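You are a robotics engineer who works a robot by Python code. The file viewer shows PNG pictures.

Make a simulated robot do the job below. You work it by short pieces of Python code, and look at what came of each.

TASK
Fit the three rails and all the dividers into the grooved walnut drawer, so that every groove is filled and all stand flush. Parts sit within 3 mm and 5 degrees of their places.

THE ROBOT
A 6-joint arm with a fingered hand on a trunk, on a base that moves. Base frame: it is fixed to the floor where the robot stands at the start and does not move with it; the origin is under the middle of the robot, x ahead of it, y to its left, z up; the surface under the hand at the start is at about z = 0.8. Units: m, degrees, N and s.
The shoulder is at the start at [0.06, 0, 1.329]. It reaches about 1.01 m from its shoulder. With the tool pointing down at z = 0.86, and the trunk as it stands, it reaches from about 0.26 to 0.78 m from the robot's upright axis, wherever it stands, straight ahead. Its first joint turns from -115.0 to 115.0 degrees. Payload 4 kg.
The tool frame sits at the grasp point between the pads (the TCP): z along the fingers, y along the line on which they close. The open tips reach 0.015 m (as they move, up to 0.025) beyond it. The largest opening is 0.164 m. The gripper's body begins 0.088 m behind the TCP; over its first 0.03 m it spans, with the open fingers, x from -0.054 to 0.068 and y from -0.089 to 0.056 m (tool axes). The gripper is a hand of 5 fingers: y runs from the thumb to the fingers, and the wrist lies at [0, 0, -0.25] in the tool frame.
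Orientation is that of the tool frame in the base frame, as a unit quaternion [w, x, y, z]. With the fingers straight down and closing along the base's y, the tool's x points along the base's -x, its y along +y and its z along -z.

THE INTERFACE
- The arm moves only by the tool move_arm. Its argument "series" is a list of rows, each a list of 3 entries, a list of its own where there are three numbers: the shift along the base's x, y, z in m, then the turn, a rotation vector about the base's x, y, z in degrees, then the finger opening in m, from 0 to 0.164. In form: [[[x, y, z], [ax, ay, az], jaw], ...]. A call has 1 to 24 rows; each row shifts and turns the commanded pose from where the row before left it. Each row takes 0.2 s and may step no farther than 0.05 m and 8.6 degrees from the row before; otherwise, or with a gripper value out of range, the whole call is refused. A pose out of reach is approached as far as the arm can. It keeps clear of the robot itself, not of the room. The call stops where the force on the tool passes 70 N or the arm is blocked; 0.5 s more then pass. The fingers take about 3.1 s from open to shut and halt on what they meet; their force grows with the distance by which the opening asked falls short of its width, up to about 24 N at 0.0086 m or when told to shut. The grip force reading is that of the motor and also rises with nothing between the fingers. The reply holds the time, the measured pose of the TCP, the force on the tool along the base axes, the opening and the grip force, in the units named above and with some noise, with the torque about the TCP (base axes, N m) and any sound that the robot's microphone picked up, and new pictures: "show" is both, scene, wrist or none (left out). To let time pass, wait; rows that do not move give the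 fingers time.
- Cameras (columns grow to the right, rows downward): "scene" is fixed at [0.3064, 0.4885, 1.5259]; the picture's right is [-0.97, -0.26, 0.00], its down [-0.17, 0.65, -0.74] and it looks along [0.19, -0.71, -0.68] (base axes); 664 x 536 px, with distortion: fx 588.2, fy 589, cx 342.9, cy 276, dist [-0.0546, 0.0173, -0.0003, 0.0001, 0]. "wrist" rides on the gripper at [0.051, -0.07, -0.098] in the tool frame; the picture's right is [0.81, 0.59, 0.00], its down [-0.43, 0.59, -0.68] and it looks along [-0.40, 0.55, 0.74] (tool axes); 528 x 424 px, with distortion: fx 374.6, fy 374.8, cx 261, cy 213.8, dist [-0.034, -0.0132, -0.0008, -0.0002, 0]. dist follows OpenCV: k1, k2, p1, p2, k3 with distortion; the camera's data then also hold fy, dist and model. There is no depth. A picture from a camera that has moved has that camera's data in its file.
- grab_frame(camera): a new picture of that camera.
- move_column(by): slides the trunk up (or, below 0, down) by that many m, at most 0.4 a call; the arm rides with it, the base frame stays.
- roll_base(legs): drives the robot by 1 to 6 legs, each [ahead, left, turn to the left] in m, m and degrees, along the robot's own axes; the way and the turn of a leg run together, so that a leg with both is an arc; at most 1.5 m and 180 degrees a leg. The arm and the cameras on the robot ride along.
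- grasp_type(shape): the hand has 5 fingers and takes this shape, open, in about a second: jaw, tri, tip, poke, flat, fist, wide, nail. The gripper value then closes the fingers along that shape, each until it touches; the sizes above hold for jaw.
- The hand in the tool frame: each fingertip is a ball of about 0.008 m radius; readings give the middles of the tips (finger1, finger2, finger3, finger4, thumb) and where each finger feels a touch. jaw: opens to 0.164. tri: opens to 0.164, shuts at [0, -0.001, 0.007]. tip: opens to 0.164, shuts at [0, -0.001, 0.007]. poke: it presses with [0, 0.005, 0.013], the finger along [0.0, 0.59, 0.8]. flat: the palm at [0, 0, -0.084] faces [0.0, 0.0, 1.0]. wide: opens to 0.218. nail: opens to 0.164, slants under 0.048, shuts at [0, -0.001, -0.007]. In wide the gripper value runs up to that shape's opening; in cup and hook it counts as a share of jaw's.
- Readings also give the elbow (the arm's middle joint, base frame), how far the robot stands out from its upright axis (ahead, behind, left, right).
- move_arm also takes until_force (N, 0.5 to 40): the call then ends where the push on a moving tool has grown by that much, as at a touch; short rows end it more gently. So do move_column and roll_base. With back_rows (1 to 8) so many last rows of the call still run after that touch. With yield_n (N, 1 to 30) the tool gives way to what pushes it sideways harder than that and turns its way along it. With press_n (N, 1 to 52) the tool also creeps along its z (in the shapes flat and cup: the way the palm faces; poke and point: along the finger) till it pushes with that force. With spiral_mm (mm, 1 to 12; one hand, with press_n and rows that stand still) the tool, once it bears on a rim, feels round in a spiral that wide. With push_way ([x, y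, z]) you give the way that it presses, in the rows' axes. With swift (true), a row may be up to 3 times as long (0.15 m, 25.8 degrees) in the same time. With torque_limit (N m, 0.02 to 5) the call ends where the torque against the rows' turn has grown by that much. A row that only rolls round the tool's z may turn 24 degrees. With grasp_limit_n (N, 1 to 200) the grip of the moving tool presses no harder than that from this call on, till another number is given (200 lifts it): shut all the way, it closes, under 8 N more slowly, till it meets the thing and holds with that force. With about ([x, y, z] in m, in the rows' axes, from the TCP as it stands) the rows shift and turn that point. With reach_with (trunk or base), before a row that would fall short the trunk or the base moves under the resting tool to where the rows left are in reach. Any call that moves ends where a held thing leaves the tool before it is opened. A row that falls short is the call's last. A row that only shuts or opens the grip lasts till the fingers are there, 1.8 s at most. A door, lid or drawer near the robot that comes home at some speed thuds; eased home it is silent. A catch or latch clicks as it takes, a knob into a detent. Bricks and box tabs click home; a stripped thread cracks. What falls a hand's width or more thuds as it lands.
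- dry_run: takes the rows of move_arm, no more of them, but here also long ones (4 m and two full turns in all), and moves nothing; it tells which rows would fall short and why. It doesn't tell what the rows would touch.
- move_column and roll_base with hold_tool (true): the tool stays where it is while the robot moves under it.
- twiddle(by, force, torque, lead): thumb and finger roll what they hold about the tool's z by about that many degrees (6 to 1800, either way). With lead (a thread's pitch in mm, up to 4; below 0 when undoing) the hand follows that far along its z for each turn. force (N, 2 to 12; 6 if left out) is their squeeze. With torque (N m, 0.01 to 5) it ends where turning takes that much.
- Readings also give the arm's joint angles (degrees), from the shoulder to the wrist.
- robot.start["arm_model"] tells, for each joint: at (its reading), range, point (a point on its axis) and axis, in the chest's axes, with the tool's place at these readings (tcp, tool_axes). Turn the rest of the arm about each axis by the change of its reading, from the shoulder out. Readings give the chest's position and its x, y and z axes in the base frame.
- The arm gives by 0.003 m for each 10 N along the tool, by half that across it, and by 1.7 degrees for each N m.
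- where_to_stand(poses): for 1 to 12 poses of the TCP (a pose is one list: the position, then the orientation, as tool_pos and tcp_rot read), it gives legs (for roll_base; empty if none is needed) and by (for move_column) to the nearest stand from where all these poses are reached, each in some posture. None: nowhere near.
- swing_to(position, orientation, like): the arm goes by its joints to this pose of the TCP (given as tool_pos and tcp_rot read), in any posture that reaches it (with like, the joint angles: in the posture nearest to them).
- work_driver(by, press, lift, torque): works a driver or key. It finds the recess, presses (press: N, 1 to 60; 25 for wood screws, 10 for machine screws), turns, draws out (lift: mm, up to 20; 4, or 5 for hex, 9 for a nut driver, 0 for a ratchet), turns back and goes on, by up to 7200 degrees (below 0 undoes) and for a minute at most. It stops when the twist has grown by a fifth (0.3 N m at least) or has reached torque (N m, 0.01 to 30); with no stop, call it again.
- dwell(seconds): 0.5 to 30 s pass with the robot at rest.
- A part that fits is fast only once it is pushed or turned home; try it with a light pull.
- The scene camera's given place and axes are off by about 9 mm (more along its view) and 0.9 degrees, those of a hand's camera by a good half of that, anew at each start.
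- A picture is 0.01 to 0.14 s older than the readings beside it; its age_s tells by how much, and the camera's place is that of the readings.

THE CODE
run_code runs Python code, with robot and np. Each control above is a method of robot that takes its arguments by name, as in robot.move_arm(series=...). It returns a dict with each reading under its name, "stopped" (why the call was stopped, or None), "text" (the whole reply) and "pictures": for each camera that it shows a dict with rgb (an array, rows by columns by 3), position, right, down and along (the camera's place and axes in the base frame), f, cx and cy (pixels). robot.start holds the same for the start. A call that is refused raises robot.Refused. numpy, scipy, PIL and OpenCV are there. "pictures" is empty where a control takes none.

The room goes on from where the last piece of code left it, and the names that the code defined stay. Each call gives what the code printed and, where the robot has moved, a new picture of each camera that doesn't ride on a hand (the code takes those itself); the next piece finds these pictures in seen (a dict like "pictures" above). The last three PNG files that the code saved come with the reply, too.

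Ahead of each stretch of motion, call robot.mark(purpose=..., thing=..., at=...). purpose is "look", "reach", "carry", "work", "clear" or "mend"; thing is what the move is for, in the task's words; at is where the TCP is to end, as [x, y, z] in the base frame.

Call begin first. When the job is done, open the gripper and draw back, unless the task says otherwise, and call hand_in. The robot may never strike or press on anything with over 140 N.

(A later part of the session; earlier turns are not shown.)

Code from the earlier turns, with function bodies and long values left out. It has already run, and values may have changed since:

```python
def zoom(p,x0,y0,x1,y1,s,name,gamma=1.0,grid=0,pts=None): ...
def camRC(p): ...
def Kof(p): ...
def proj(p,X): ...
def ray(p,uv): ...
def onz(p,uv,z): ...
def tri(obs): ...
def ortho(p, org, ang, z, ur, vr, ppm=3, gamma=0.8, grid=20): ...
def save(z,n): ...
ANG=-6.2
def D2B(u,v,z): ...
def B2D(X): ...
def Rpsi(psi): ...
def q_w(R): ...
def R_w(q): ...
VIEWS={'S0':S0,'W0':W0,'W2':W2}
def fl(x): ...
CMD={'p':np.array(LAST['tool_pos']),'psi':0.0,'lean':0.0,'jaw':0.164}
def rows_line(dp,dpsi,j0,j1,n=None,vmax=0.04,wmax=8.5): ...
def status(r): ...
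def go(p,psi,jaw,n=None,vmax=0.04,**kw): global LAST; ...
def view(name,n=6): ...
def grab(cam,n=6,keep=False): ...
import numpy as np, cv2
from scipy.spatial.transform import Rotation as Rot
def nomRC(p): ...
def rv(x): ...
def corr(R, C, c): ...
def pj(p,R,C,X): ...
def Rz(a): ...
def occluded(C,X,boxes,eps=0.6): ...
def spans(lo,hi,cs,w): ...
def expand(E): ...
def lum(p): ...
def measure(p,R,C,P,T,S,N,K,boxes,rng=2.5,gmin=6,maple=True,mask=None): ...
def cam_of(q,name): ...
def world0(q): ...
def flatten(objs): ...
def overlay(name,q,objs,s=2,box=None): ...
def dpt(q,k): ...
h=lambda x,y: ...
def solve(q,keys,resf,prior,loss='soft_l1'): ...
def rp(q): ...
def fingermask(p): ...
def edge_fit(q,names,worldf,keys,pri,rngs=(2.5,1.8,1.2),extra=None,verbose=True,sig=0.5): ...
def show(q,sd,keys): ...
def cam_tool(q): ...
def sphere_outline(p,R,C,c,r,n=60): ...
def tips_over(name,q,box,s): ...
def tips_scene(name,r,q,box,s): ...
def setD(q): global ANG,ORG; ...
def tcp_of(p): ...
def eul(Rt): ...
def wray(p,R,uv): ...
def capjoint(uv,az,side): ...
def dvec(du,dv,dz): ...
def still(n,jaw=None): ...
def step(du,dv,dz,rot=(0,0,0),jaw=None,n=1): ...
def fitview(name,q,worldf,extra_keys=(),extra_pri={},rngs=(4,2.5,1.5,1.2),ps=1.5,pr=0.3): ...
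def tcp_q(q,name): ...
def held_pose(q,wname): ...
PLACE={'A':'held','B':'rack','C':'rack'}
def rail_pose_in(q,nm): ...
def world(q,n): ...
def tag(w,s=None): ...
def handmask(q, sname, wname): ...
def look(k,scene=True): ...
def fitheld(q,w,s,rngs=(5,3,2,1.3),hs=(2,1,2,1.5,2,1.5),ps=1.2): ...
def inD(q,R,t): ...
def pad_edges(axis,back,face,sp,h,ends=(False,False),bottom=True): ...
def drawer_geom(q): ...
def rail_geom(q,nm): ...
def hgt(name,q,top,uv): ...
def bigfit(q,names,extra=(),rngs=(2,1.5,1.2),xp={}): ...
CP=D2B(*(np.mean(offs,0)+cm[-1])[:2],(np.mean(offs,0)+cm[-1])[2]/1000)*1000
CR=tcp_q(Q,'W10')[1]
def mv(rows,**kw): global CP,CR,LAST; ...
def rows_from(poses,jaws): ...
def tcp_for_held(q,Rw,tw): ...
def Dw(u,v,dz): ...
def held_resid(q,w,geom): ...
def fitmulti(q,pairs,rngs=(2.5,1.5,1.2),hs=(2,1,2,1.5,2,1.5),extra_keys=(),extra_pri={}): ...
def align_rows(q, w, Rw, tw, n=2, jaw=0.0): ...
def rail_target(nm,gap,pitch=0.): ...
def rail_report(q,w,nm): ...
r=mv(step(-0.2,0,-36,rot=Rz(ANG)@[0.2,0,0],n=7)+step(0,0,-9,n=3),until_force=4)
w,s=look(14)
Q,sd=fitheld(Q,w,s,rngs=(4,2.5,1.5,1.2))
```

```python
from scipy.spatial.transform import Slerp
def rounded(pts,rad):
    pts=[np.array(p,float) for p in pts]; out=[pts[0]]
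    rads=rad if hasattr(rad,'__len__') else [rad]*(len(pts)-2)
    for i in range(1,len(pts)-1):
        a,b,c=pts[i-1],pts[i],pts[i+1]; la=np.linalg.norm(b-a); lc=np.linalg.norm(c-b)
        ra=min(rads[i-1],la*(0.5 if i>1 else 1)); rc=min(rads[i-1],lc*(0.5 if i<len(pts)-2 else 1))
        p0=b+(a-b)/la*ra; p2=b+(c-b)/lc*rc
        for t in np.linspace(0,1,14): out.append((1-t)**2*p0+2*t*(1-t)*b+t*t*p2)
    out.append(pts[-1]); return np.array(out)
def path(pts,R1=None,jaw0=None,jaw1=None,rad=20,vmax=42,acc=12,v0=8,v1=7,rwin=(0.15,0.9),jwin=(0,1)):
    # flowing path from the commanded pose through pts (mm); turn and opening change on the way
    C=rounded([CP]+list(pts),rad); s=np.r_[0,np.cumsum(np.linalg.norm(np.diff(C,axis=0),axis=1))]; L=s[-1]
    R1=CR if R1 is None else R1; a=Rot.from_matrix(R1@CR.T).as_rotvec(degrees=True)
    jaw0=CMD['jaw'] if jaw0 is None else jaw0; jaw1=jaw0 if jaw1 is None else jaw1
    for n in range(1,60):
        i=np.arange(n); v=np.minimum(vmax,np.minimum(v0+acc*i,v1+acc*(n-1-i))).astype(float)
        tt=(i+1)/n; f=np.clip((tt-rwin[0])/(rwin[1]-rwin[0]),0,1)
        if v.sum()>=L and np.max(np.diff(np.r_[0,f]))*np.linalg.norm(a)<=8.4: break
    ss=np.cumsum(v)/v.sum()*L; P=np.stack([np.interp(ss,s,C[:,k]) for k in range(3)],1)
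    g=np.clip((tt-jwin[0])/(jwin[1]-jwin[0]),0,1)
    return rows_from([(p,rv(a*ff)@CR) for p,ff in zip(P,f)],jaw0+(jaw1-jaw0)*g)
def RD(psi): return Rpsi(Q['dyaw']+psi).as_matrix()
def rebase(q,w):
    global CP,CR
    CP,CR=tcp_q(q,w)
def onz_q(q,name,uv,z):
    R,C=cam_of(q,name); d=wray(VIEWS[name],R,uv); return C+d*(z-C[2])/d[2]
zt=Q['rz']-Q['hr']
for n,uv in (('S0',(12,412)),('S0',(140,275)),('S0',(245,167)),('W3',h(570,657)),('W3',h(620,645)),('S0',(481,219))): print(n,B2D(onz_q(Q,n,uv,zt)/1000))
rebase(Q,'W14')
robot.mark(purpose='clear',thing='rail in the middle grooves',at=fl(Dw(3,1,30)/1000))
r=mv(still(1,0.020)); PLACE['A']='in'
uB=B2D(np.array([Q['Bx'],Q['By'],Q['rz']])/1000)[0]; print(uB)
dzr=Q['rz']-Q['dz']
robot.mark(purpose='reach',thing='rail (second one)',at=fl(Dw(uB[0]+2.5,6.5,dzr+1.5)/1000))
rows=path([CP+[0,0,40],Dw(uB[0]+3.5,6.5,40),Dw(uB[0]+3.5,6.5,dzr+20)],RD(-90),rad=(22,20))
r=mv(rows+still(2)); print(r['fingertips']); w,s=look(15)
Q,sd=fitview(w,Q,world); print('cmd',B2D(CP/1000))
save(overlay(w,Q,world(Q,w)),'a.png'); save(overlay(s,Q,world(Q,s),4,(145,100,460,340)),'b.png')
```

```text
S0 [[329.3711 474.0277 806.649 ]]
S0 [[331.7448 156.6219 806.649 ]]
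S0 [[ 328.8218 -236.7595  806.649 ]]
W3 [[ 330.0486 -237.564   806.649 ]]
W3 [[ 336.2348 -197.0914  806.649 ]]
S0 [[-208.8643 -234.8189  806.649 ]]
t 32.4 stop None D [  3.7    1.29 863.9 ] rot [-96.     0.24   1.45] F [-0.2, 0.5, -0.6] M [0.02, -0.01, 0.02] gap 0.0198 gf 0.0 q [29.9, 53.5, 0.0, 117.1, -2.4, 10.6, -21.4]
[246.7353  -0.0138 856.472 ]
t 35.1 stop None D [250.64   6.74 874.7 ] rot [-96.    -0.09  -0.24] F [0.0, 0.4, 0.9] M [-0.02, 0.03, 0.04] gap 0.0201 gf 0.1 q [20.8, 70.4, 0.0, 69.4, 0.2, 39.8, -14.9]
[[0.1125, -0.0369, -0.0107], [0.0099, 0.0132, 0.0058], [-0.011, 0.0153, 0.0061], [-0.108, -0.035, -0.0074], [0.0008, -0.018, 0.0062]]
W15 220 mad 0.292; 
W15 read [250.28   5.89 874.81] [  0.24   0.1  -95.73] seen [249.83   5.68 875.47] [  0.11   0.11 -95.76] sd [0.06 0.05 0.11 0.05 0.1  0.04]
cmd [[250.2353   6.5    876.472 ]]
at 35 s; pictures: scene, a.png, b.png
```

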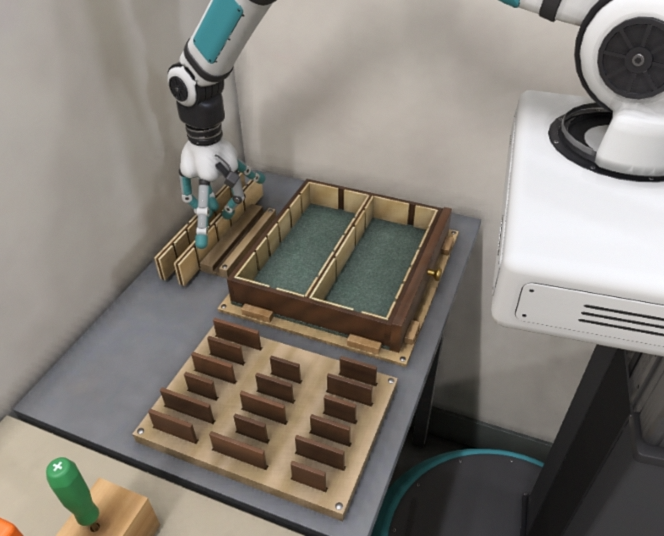

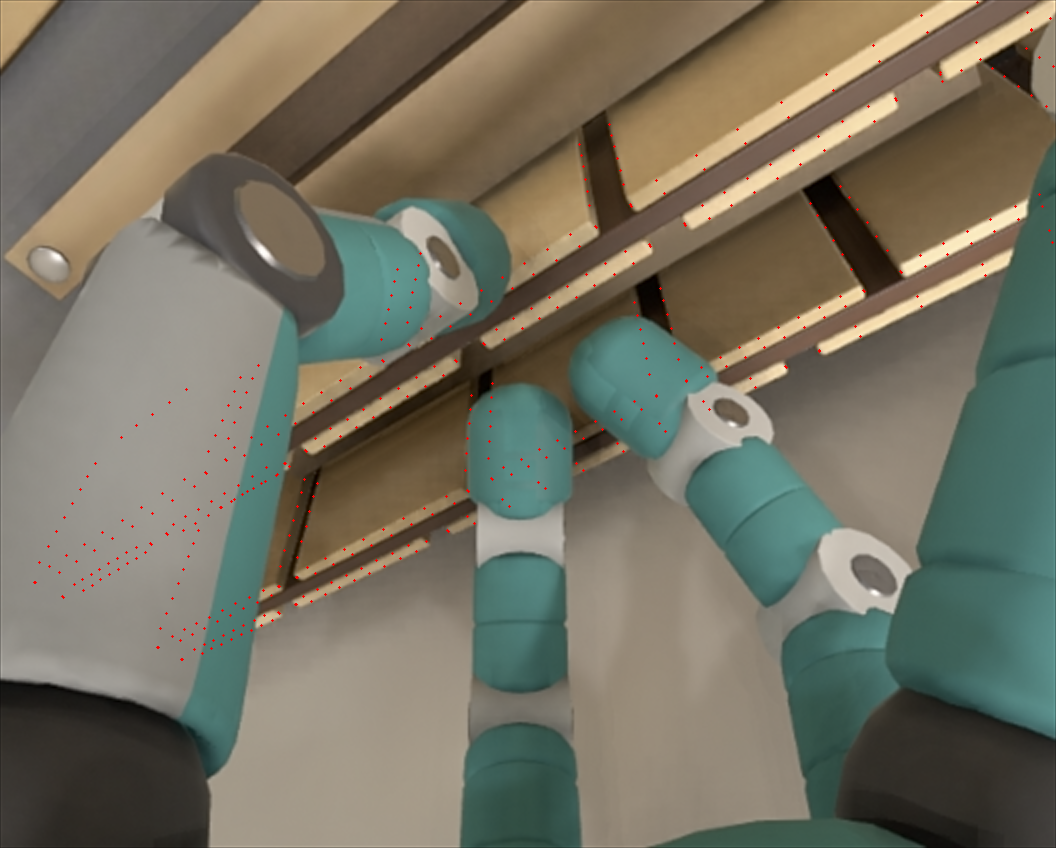

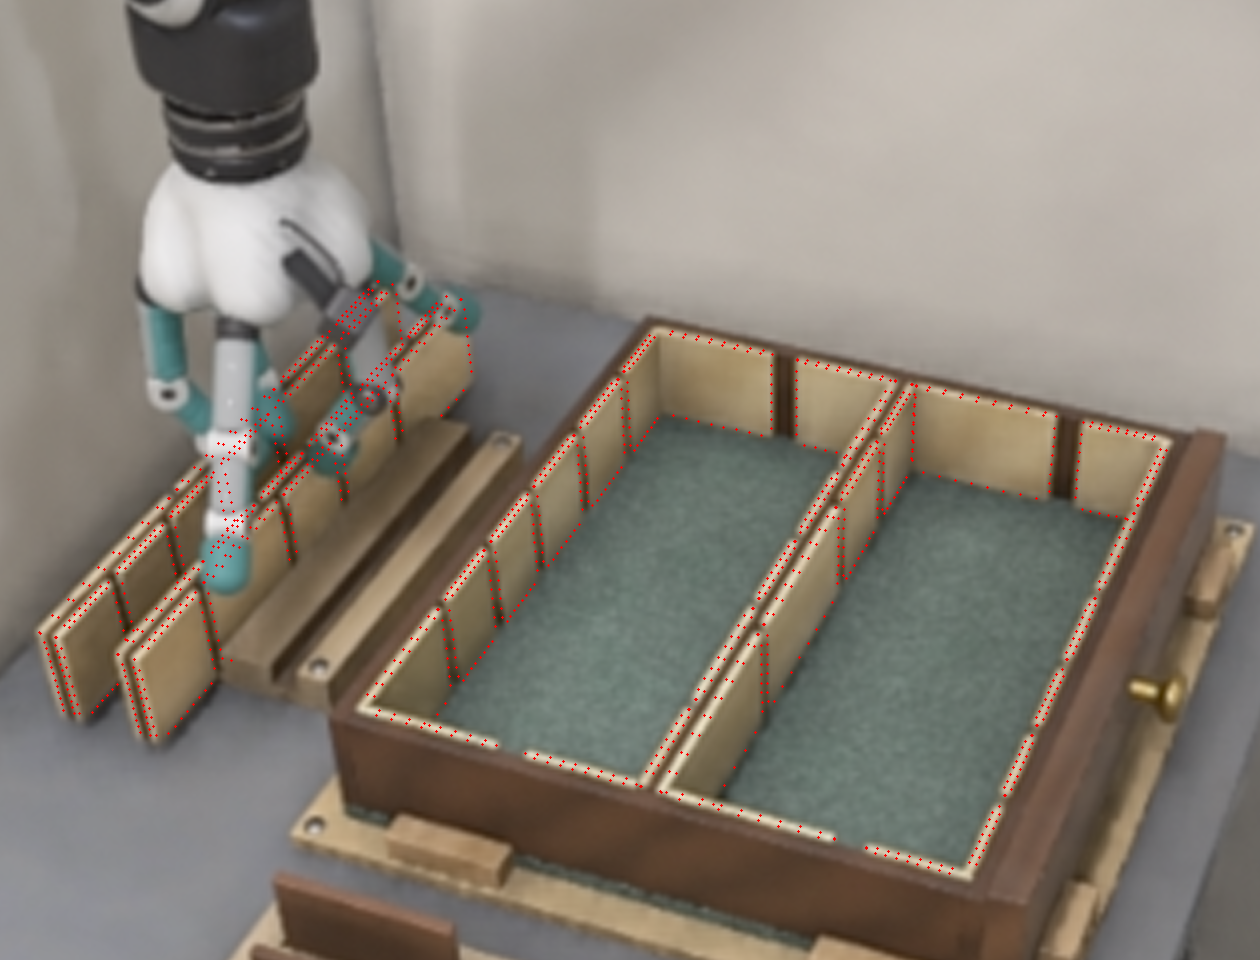

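```python
def fitobj(q,w,s,ok,sig,rngs=(3,2,1.3)):
    ks=[w+'_%d'%i for i in range(6)]; pr_={k:(0,1.2 if i<3 else 0.15) for i,k in enumerate(ks)}
    q=dict(q); q.update({k:q.get(k,0.) for k in ks+list(ok)}); pr_.update({k:(q[k],sg) for k,sg in zip(ok,sig)})
    q,sd,M=edge_fit(q,[n for n in (w,s) if n],world,ks+list(ok),pr_,rngs=rngs); show(q,sd,ks+list(ok)); return q
APK=['Ap%d'%i for i in range(6)]
Qb=fitobj(Q,'W15','S15',['Bx','By','Byaw']+APK,[1,1,0.5]+[1,1,1,.3,1,.3])
uB=B2D(np.array([Qb['Bx'],Qb['By'],Qb['rz']])/1000)[0]; t,Rt=tcp_q(Qb,'W15'); print(uB,B2D(t/1000),eul(Rt))
Q.update({k:Qb[k] for k in Qb if k.startswith(('W15','Ap'))})
d=Dw(uB[0]+2.5,6.5,dzr+1.0)-t; dd=Rz(ANG).T@d; print(dd)
assert np.abs(dd[:2]).max()<3
yaw=(Qb['Byaw']-90)-eul(Rt)[2]
r=mv(step(dd[0],dd[1],-6,rot=(0,0,yaw))+step(0,0,dd[2]+6,n=3)+still(1),until_force=3)
assert r['stopped'] is None
r=mv(still(1,0.0),grasp_limit_n=12); print(r['fingertips'],r.get('touch'))
w,s=look(16); zoom(VIEWS[w],0,0,528,424,2,'a.png',0.8)
```

```text
W15 220 mad 0.29; S15 1051 mad 0.126; 
W15_0=-0.51(0.10)  W15_1=-0.13(0.07)  W15_2=0.58(0.11)  W15_3=0.00(0.06)  W15_4=0.02(0.12)  W15_5=-0.03(0.05)  Bx=761.97(0.07)  By=-329.03(0.07)  Byaw=-6.08(0.04)  Ap0=0.13(0.29)  Ap1=-0.09(0.72)  Ap2=-0.00(0.63)  Ap3=0.00(0.12)  Ap4=-0.04(0.33)  Ap5=-0.03(0.07)
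[246.7048   0.0573 856.472 ] [[249.789    5.7154 875.396 ]] [  0.2198   0.0956 -95.7649]
[ -0.5841   0.7846 -17.924 ]
t 36.4 stop None D [249.27   6.39 858.1 ] rot [-96.49  -0.09  -0.24] F [0.6, -0.2, 0.1] M [0.01, 0.01, -0.03] gap 0.0201 gf 0.1 q [20.7, 72.7, 0.0, 67.9, 0.1, 39.1, -14.3]
t 37.7 stop None D [249.06   6.47 857.7 ] rot [-96.49  -0.09  -0.24] F [-1.0, 0.4, -0.3] M [0.01, -0.01, -0.03] gap 0.0109 gf 12.4 q [20.7, 72.7, 0.0, 67.9, 0.1, 39.1, -14.3]
[[0.1038, -0.034, -0.004], [0.0069, 0.0109, 0.0057], [-0.0063, 0.0111, 0.0058], [-0.1023, -0.0325, -0.0018], [-0.0002, -0.0116, 0.0056]] [None, [0.006, 0.0062, 0.0063], [-0.0055, 0.0063, 0.0059], None, [0.0002, -0.0062, 0.0052]]
at 38 s; pictures: scene, a.png
```

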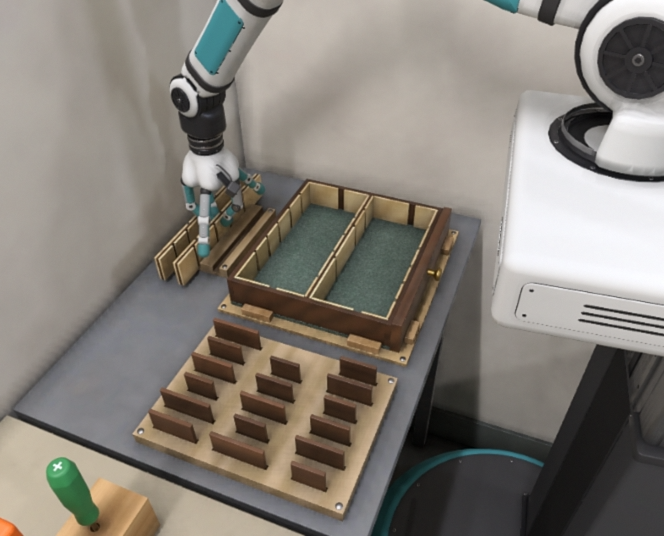

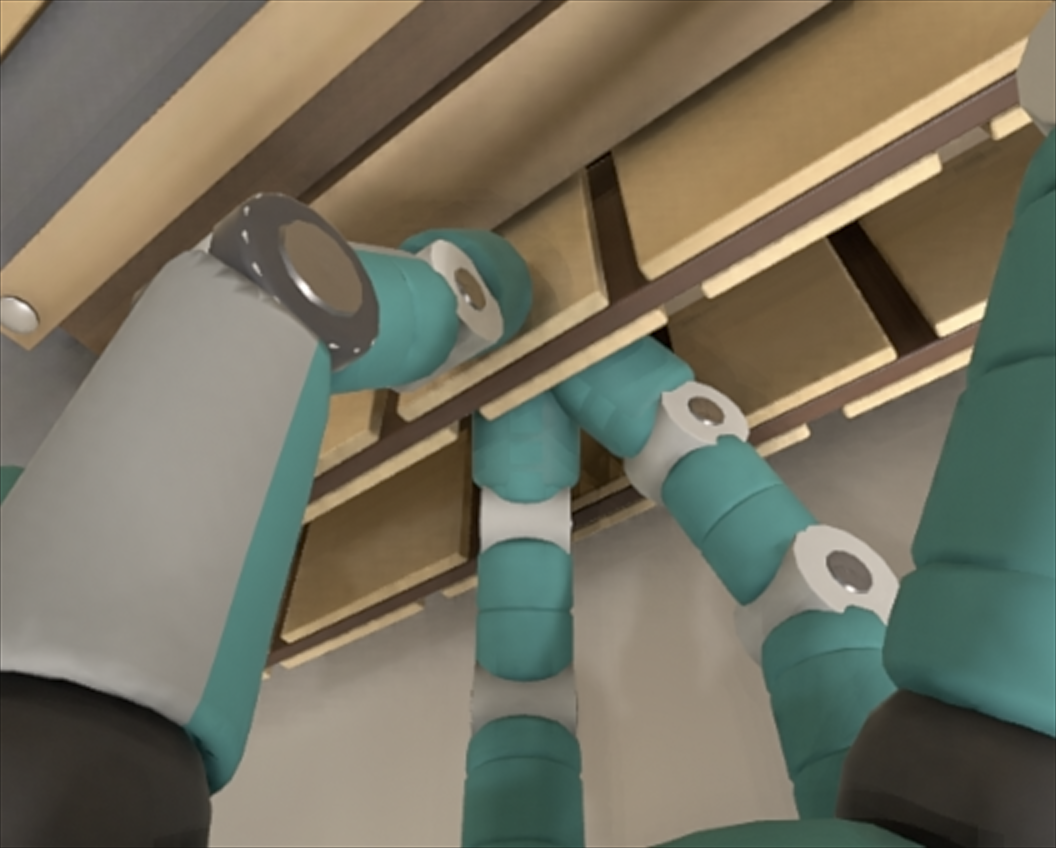

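```python
PLACE['B']='held'; tag('W16','S16')
t,Rt=tcp_of(VIEWS['W16']); ht=Rt.T@(np.array([Q['Bx'],Q['By'],Q['rz']])-t); print(ht)
Q.update(ht0=ht[0],ht1=ht[1],ht2=ht[2],hr0=0,hr1=0,hr2=0)
Q,sd=fitheld(Q,'W16','S16',rngs=(6,4,2,1.3)); rebase(Q,'W16')
robot.mark(purpose='carry',thing='rail (second one) to the back grooves',at=fl(Dw(Q['ur2']+2.5,6.5,1)/1000))
Pt,Rt=tcp_for_held(Q,*rail_target('B',8,-0.3)); Pt=Pt-Rz(ANG)@[0.5,0.5,1]
zc=Q['dz']+50+18
rows=path([np.r_[CP[:2],zc],np.r_[Pt[:2],zc],Pt],Rt,rad=(16,9),vmax=34,acc=7,v0=5,v1=4,rwin=(0.35,0.9))
print(len(rows))
r=mv(rows+still(2)); w,s=look(17)
Q,sd=fitheld(Q,w,s,rngs=(5,3,1.5,1.2)); rail_report(Q,w,'B')
save(overlay(w,Q,world(Q,w)),'a.png'); save(overlay(s,Q,world(Q,s),6,(225,140,400,320)),'b.png')
```

```text
[-7.4561 -3.7976  0.8584]
W16 202 mad 0.367; S16 1022 mad 0.124; 
W16_0=-1.40(0.12)  W16_1=-0.39(0.07)  W16_2=0.07(0.14)  W16_3=-0.07(0.07)  W16_4=0.10(0.15)  W16_5=0.08(0.07)  ht0=-6.77(0.07)  ht1=-1.04(0.11)  ht2=0.47(0.17)  hr0=-0.05(0.14)  hr1=1.38(0.29)  hr2=0.13(0.10)
13
t 41.2 stop None D [ 63.23   7.99 923.4 ] rot [-96.32  -0.31  -1.2 ] F [0.4, -0.1, -1.1] M [0.01, -0.02, 0.0] gap 0.0113 gf 12.1 q [26.4, 46.7, 0.0, 114.0, 1.0, 18.0, -20.9]
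W17 289 mad 0.231; S17 1044 mad 0.119; 
W17_0=-0.16(0.08)  W17_1=-0.74(0.10)  W17_2=1.20(0.11)  W17_3=-0.02(0.05)  W17_4=-0.09(0.04)  W17_5=-0.01(0.03)  ht0=-6.97(0.06)  ht1=-1.73(0.09)  ht2=0.81(0.14)  hr0=0.15(0.12)  hr1=-1.89(0.13)  hr2=0.29(0.08)
rot [ 0.03 -3.14  0.13] bottom ends rel. to groove/rim: +v [2.   1.11 8.88] -v [2.71 1.11 8.73]
   cmd [ 63.02   6.53 921.75] [  1.38  -0.24 -96.27] seen [ 63.84   8.05 923.85] [  1.25  -0.11 -96.31]
at 41 s; pictures: scene, a.png, b.png
```

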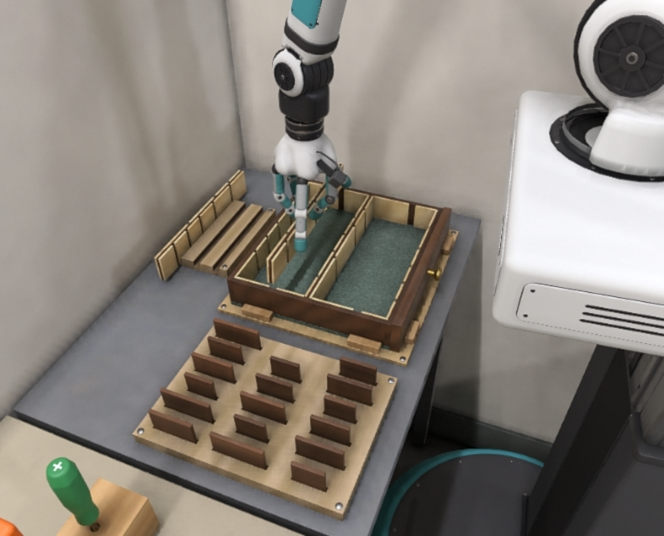

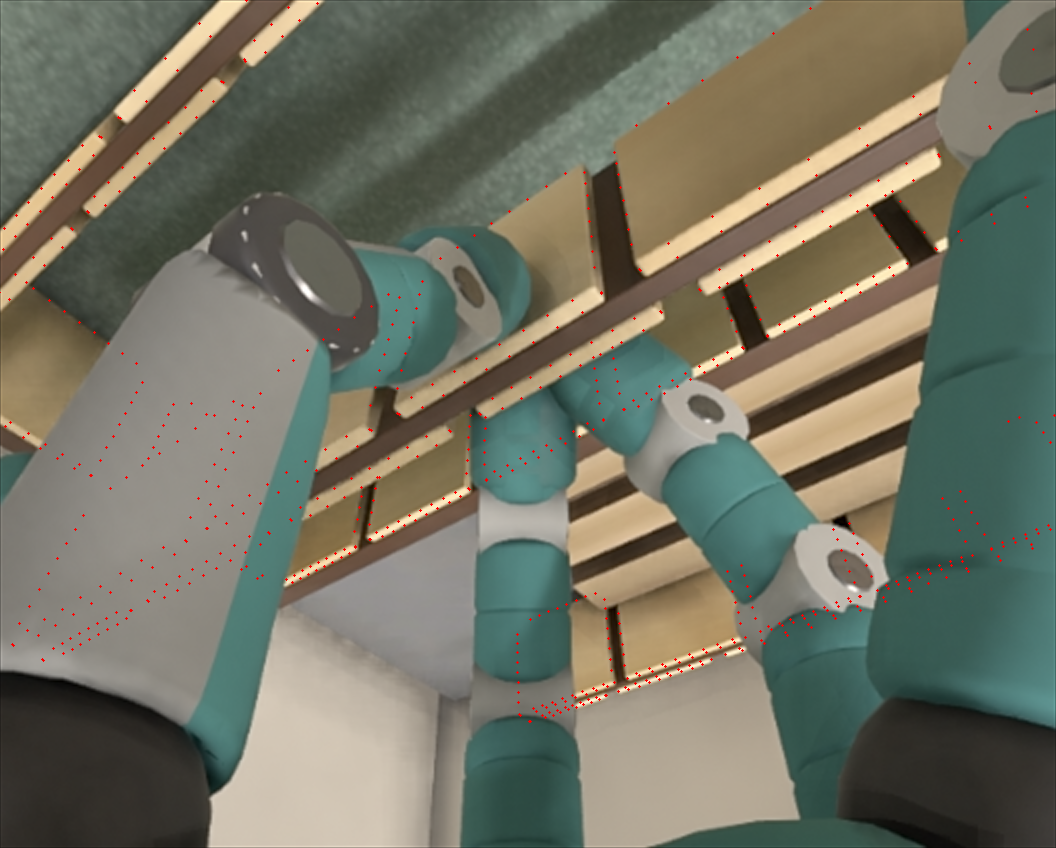

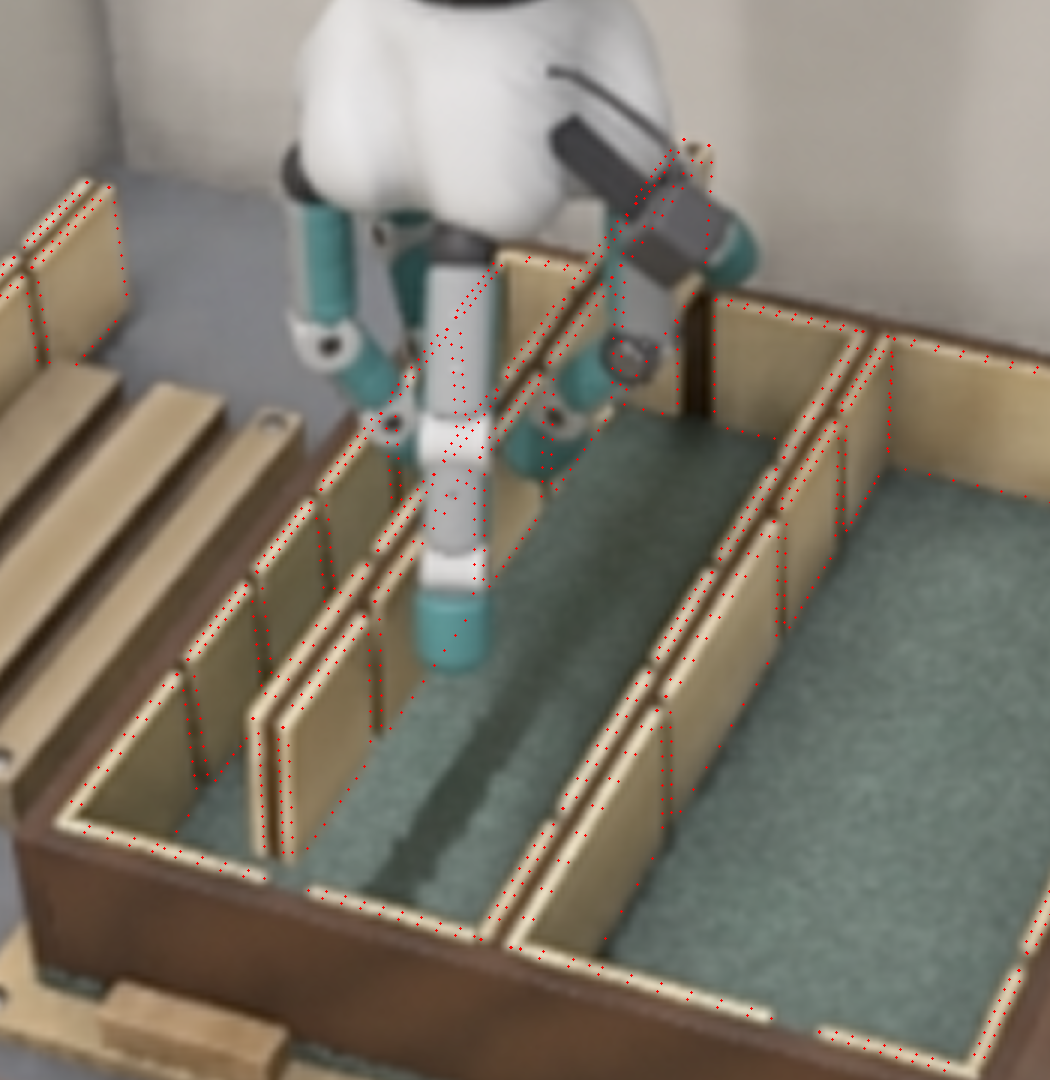

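```python
r=mv(align_rows(Q,'W17',*rail_target('B',2.8,-0.25))+still(2,0.)); w,s=look(18)
Q,sd=fitheld(Q,w,s,rngs=(4,2.5,1.5,1.2)); rail_report(Q,w,'B')
save(np.hstack([overlay(s,Q,world(Q,s),11,(250,245,310,305)),overlay(s,Q,world(Q,s),11,(305,155,365,215))]),'b.png')
```

```text
shift [ 0.43 -0.87 -6.06] turn [-0.28  3.14 -0.14]
t 42.0 stop None D [ 63.57   6.72 916.8 ] rot [-96.33  -0.21   2.12] F [0.2, -0.8, -2.2] M [0.02, 0.0, -0.02] gap 0.0113 gf 12.1 q [25.9, 48.6, 0.0, 111.1, -2.9, 22.0, -16.7]
W18 308 mad 0.261; S18 1047 mad 0.118; 
W18_0=0.22(0.06)  W18_1=-0.64(0.10)  W18_2=0.89(0.11)  W18_3=0.10(0.04)  W18_4=0.05(0.03)  W18_5=-0.09(0.03)  ht0=-6.93(0.06)  ht1=-1.75(0.09)  ht2=0.82(0.13)  hr0=-0.07(0.12)  hr1=-2.05(0.12)  hr2=0.28(0.08)
rot [-0.43  0.02  0.16] bottom ends rel. to groove/rim: +v [-0.63 -0.84  0.73] -v [ 0.23 -0.83  3.04]
   cmd [ 63.45   5.66 915.68] [ -1.76  -0.54 -96.39] seen [ 64.09   6.48 916.88] [ -2.07  -0.37 -96.26]
at 42 s; pictures: scene, b.png
```

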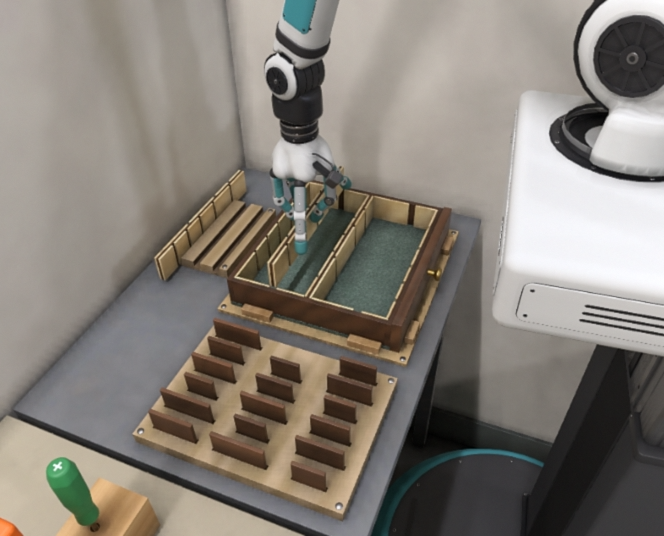

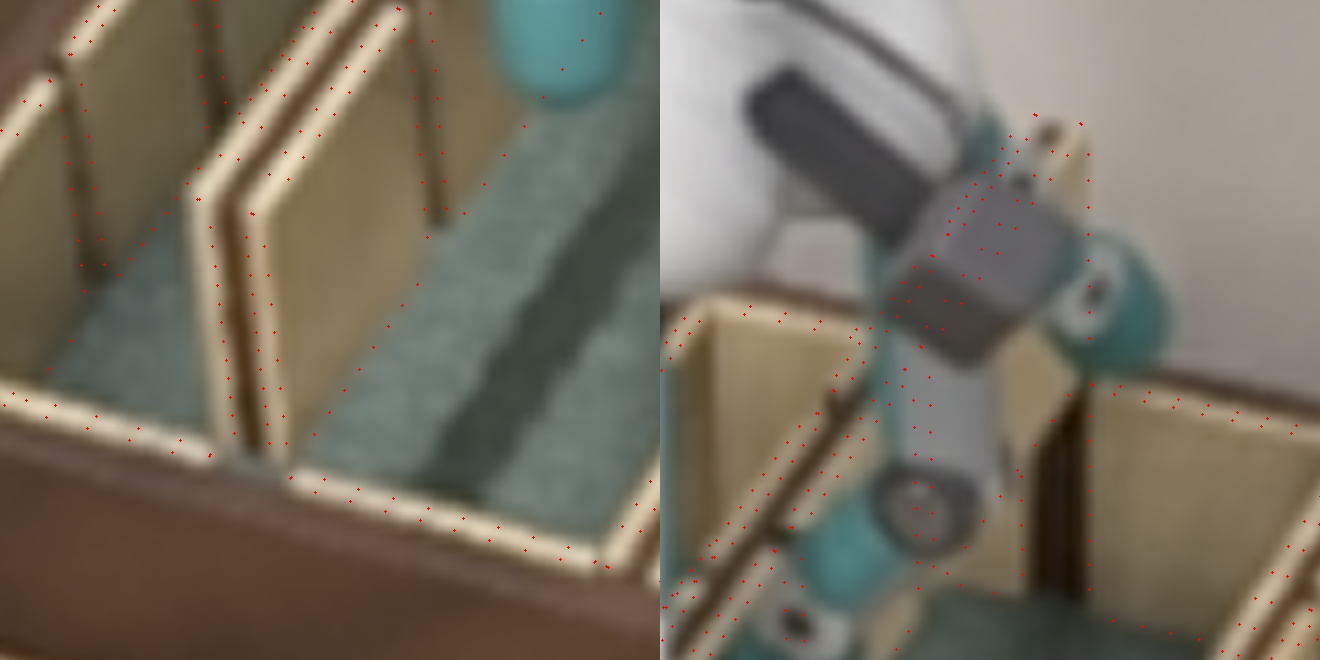

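```python
r=mv(align_rows(Q,'W18',*rail_target('B',1.6,-0.25),n=1)+step(0,0,-7,n=2)+still(1),until_force=3); w,s=look(19)
Q,sd=fitheld(Q,w,s,rngs=(4,2.5,1.5,1.2)); rail_report(Q,w,'B')
R_,t_=inD(Q,*held_pose(Q,w)); pitch=Rot.from_matrix(R_).as_rotvec(degrees=True)[0]
if r['stopped'] is None and abs(pitch)<0.6 and t_[2]<46:
    robot.mark(purpose='work',thing='rail, down into the back grooves',at=fl(Dw(Q['ur2']+1.7,7,1)/1000))
    r=mv(step(0,0,-(t_[2]-6),rot=Rz(ANG)@[-pitch,0,0],n=7)+step(0,0,-8,n=3),until_force=4); w,s=look(20)
    Q,sd=fitheld(Q,w,s,rngs=(4,2.5,1.5,1.2)); rail_report(Q,w,'B')
save(overlay(w,Q,world(Q,w)),'a.png'); zoom(VIEWS[s],220,150,420,340,5,'b.png',0.7)
```

```text
shift [ 0.21  0.66 -0.26] turn [ 0.18 -0.02 -0.16]
t 43.0 stop None D [ 65.48   6.73 909.  ] rot [-96.33  -0.21   2.12] F [0.0, -0.7, -1.5] M [0.0, 0.0, 0.01] gap 0.0106 gf 11.9 q [25.8, 49.6, 0.0, 110.6, -3.0, 21.4, -16.5]
W19 317 mad 0.274; S19 1046 mad 0.12; 
W19_0=-0.78(0.06)  W19_1=-0.31(0.10)  W19_2=-0.19(0.10)  W19_3=0.10(0.04)  W19_4=0.09(0.03)  W19_5=0.10(0.03)  ht0=-7.01(0.06)  ht1=-1.88(0.09)  ht2=1.22(0.13)  hr0=0.76(0.12)  hr1=-1.40(0.12)  hr2=-0.01(0.08)
rot [ 0.34  0.61 -0.16] bottom ends rel. to groove/rim: +v [ 0.59  0.18 -4.11] -v [-0.28  0.19 -5.92]
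   cmd [ 63.65   6.33 908.42] [ -1.75  -0.35 -96.55] seen [ 65.1    6.91 910.37] [ -2.01  -0.42 -96.28]
t 44.7 stop stopped in row 5: the force on the tool changed by as much as was asked; the commanded pose now lies on the row's line, as far along as the tool got D [ 64.52   7.23 889.2 ] rot [-96.33  -0.21   2.12] F [0.9, 0.0, -0.3] M [0.04, -0.04, -0.01] gap 0.0109 gf 12.1 q [25.9, 52.6, 0.0, 109.3, -3.2, 19.8, -16.3]
W20 302 mad 0.231; S20 1020 mad 0.121; 
W20_0=-0.21(0.06)  W20_1=-0.55(0.09)  W20_2=-0.06(0.10)  W20_3=0.06(0.04)  W20_4=-0.10(0.03)  W20_5=0.03(0.03)  ht0=-7.00(0.05)  ht1=-2.26(0.09)  ht2=1.17(0.13)  hr0=0.83(0.12)  hr1=-1.88(0.09)  hr2=0.05(0.07)
rot [ 0.41  0.12 -0.07] bottom ends rel. to groove/rim: +v [ -0.52  -0.11 -24.16] -v [ -0.89  -0.1  -26.36]
   cmd [ 64.52   7.23 889.2 ] [ -2.09  -0.44 -96.32] seen [ 64.19   6.54 890.06] [ -2.    -0.42 -96.25]
at 45 s; pictures: scene, a.png, b.png
```

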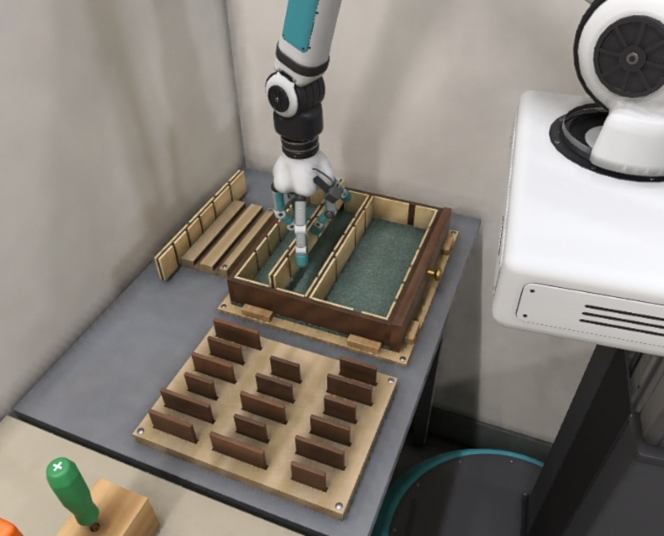

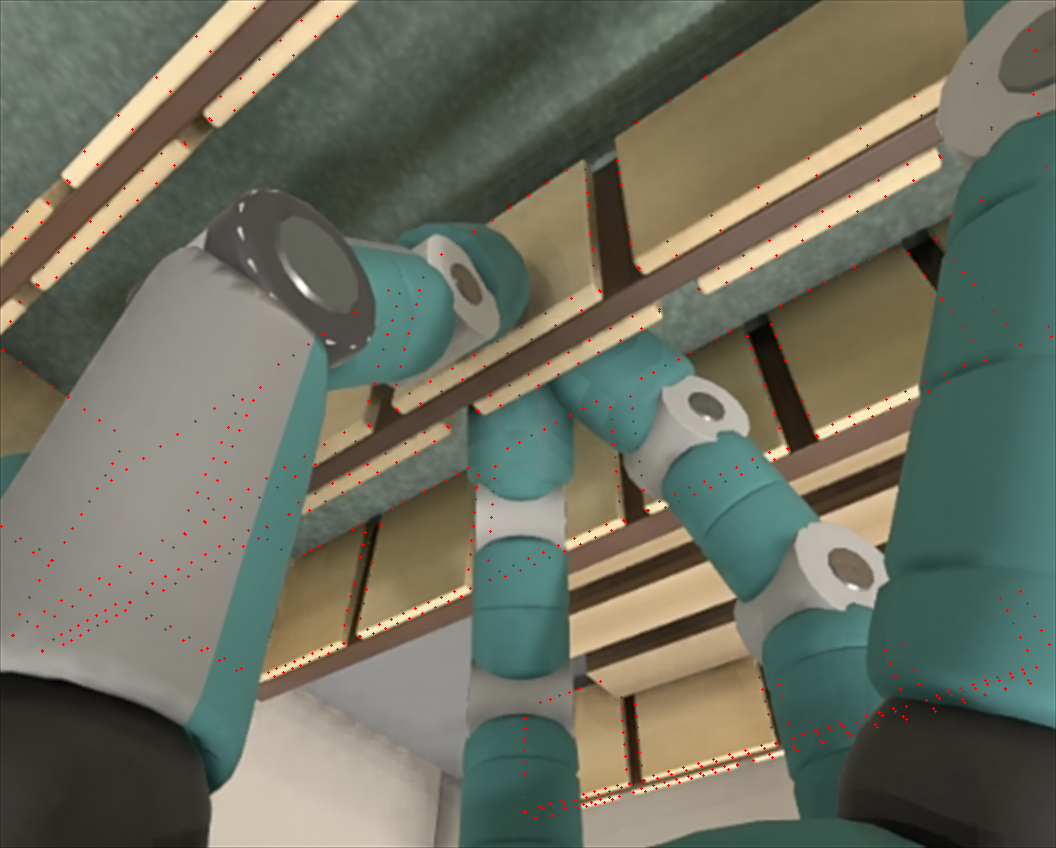

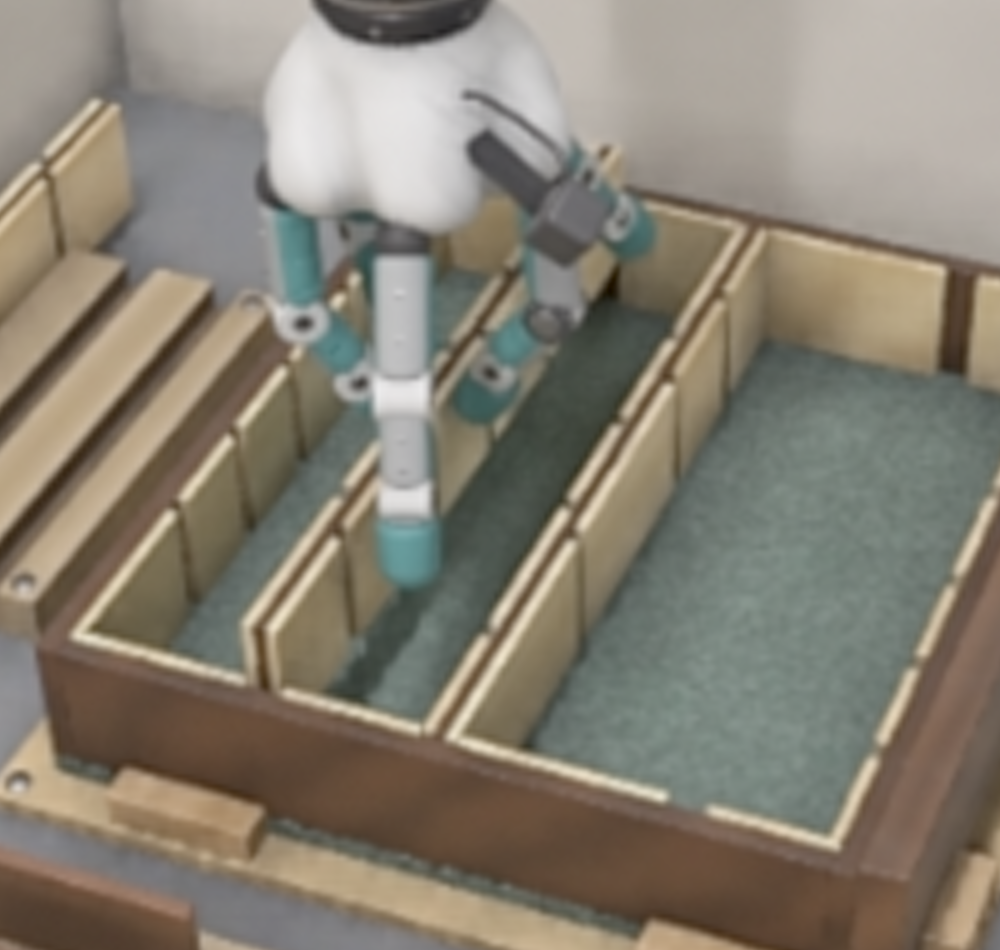

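```python
r=mv(step(0.5,0,-5,rot=Rz(ANG)@[-0.4,0,0],n=2)+step(0,0,-14,n=3)+step(0,0,-8,n=3),until_force=6); w,s=look(21)
Q,sd=fitheld(Q,w,s,rngs=(4,2.5,1.5,1.2)); rail_report(Q,w,'B')
save(overlay(w,Q,world(Q,w)),'a.png'); zoom(VIEWS[s],220,150,420,340,5,'b.png',0.7)
```

```text
t 47.1 stop stopped in row 8: the force on the tool changed by as much as was asked; the commanded pose now lies on the row's line, as far along as the tool got D [ 65.97   7.79 864.4 ] rot [-96.34  -0.79   1.91] F [0.6, 0.3, 0.9] M [0.02, 0.02, -0.02] gap 0.0117 gf 12.1 q [25.6, 56.3, 0.0, 107.3, -4.9, 17.8, -14.4]
W21 252 mad 0.265; S21 979 mad 0.115; 
W21_0=0.09(0.05)  W21_1=0.09(0.08)  W21_2=-0.01(0.08)  W21_3=-0.07(0.04)  W21_4=0.02(0.04)  W21_5=0.06(0.03)  ht0=-6.91(0.05)  ht1=-2.51(0.09)  ht2=0.78(0.14)  hr0=0.84(0.12)  hr1=-1.84(0.13)  hr2=0.30(0.08)
rot [-0.1   0.04  0.1 ] bottom ends rel. to groove/rim: +v [ -0.16  -0.32 -50.01] -v [  0.39  -0.32 -49.5 ]
   cmd [ 65.97   7.79 864.4 ] [ -1.81  -0.99 -96.31] seen [ 65.18   6.68 865.12] [ -1.88  -0.94 -96.33]
at 47 s; pictures: scene, a.png, b.png
```

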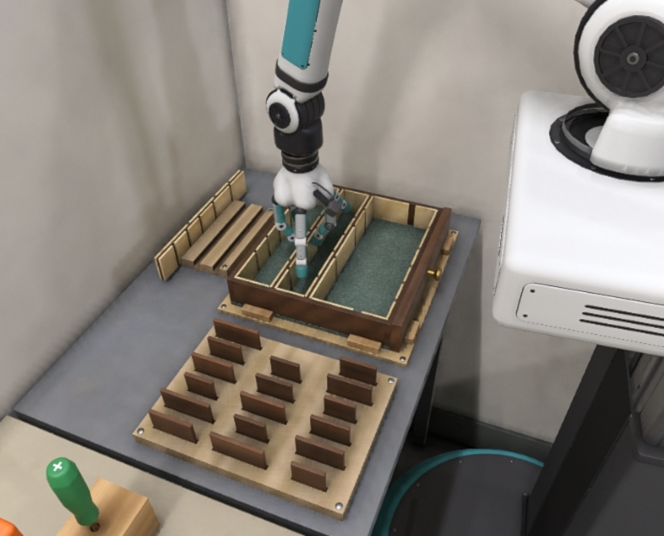

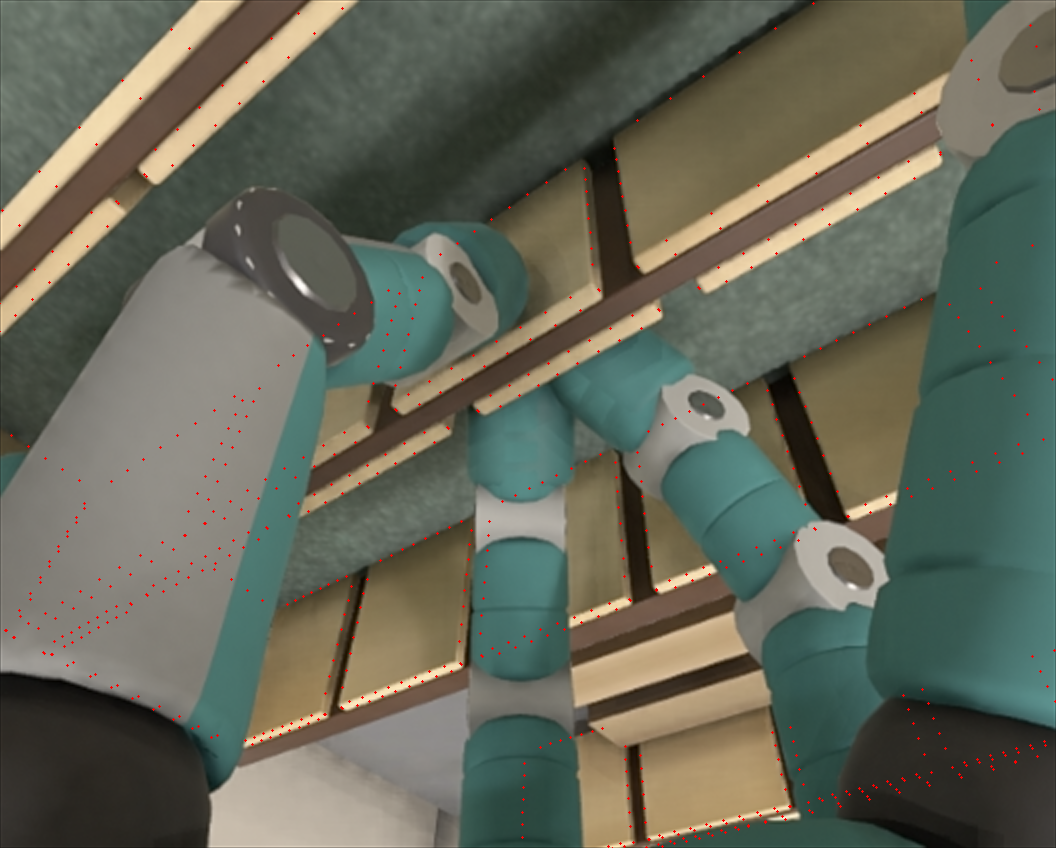

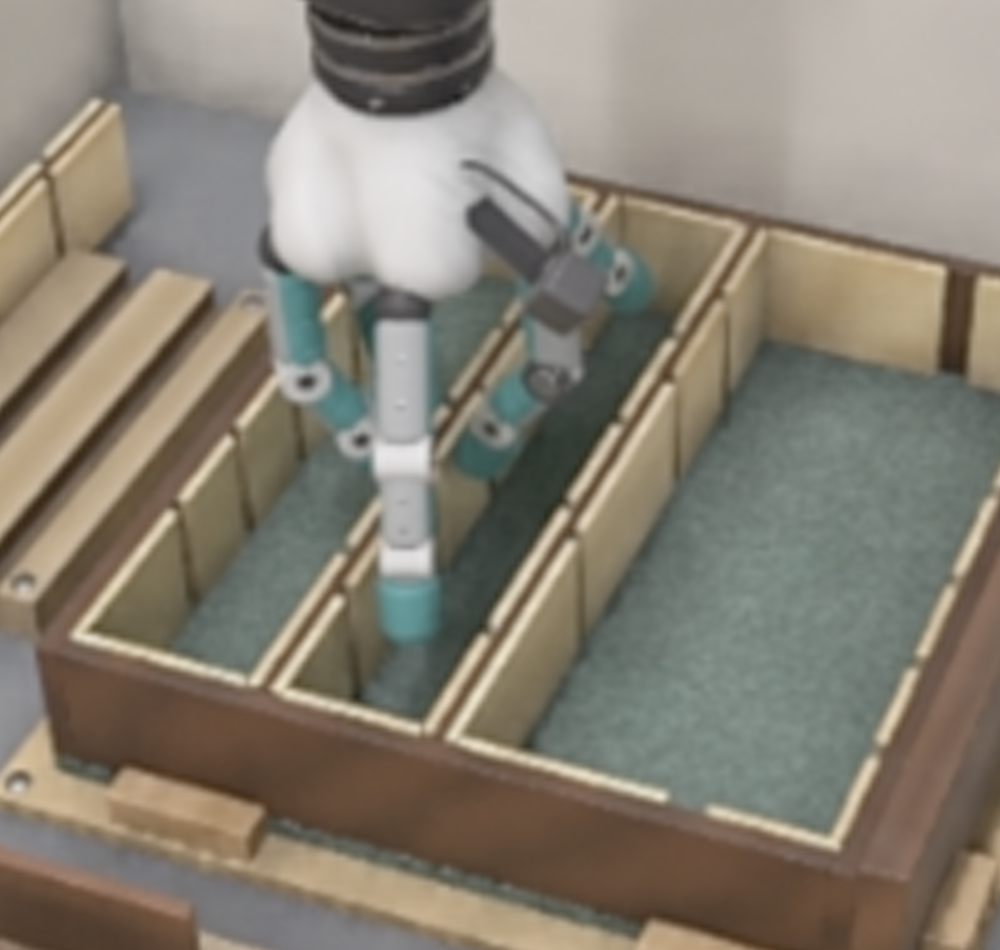

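```python
z1=zoom(VIEWS['W17'],180,310,300,424,5,'tmp.jpg',1.0,10); z2=zoom(VIEWS['W11'],180,310,300,424,5,'tmp.jpg',1.0,10)
z3=zoom(VIEWS['S0'],200,90,320,204,5,'tmp.jpg',1.0,10); z4=zoom(VIEWS['W3'],250,310,370,424,5,'tmp.jpg',1.0,10)
z=np.vstack([np.hstack([z1,z2]),np.hstack([z3,z4])]).astype(float); save(np.clip((z-60)*1.7,0,255).astype(np.uint8),'a.png')
def line_on_v(name,uv,v):
    R,C=cam_of(Q,name); d=wray(VIEWS[name],R,uv); Rd=Rz(Q['dyaw']); c=Rd.T@(C-Dw(0,0,0)); d=Rd.T@d
    return (c+d*(v-c[1])/d[1]).round(1)
for v in (-236,-240,-245):
    print(v,line_on_v('W17',h(438,740),v),line_on_v('W17',h(433,835),v),line_on_v('W20',h(440,800),v),line_on_v('S0',(243,140),v),line_on_v('S0',(226,10),v))
```

```text
-236 [ 317.1 -236.   -29.2] [ 318.1 -236.    22.5] [ 317.2 -236.   -42.9] [ 324.9 -236.    11.8] [ 327.6 -236.   286.5]
-240 [ 321.5 -240.   -31.8] [ 322.5 -240.    20.7] [ 321.6 -240.   -45.3] [ 327.4 -240.     9.2] [ 330.1 -240.   285.1]
-245 [ 327. -245.  -35.] [ 328.  -245.    18.4] [ 327.  -245.   -48.2] [ 330.5 -245.     6. ] [ 333.2 -245.   283.2]
at 47 s; pictures: a.png
```

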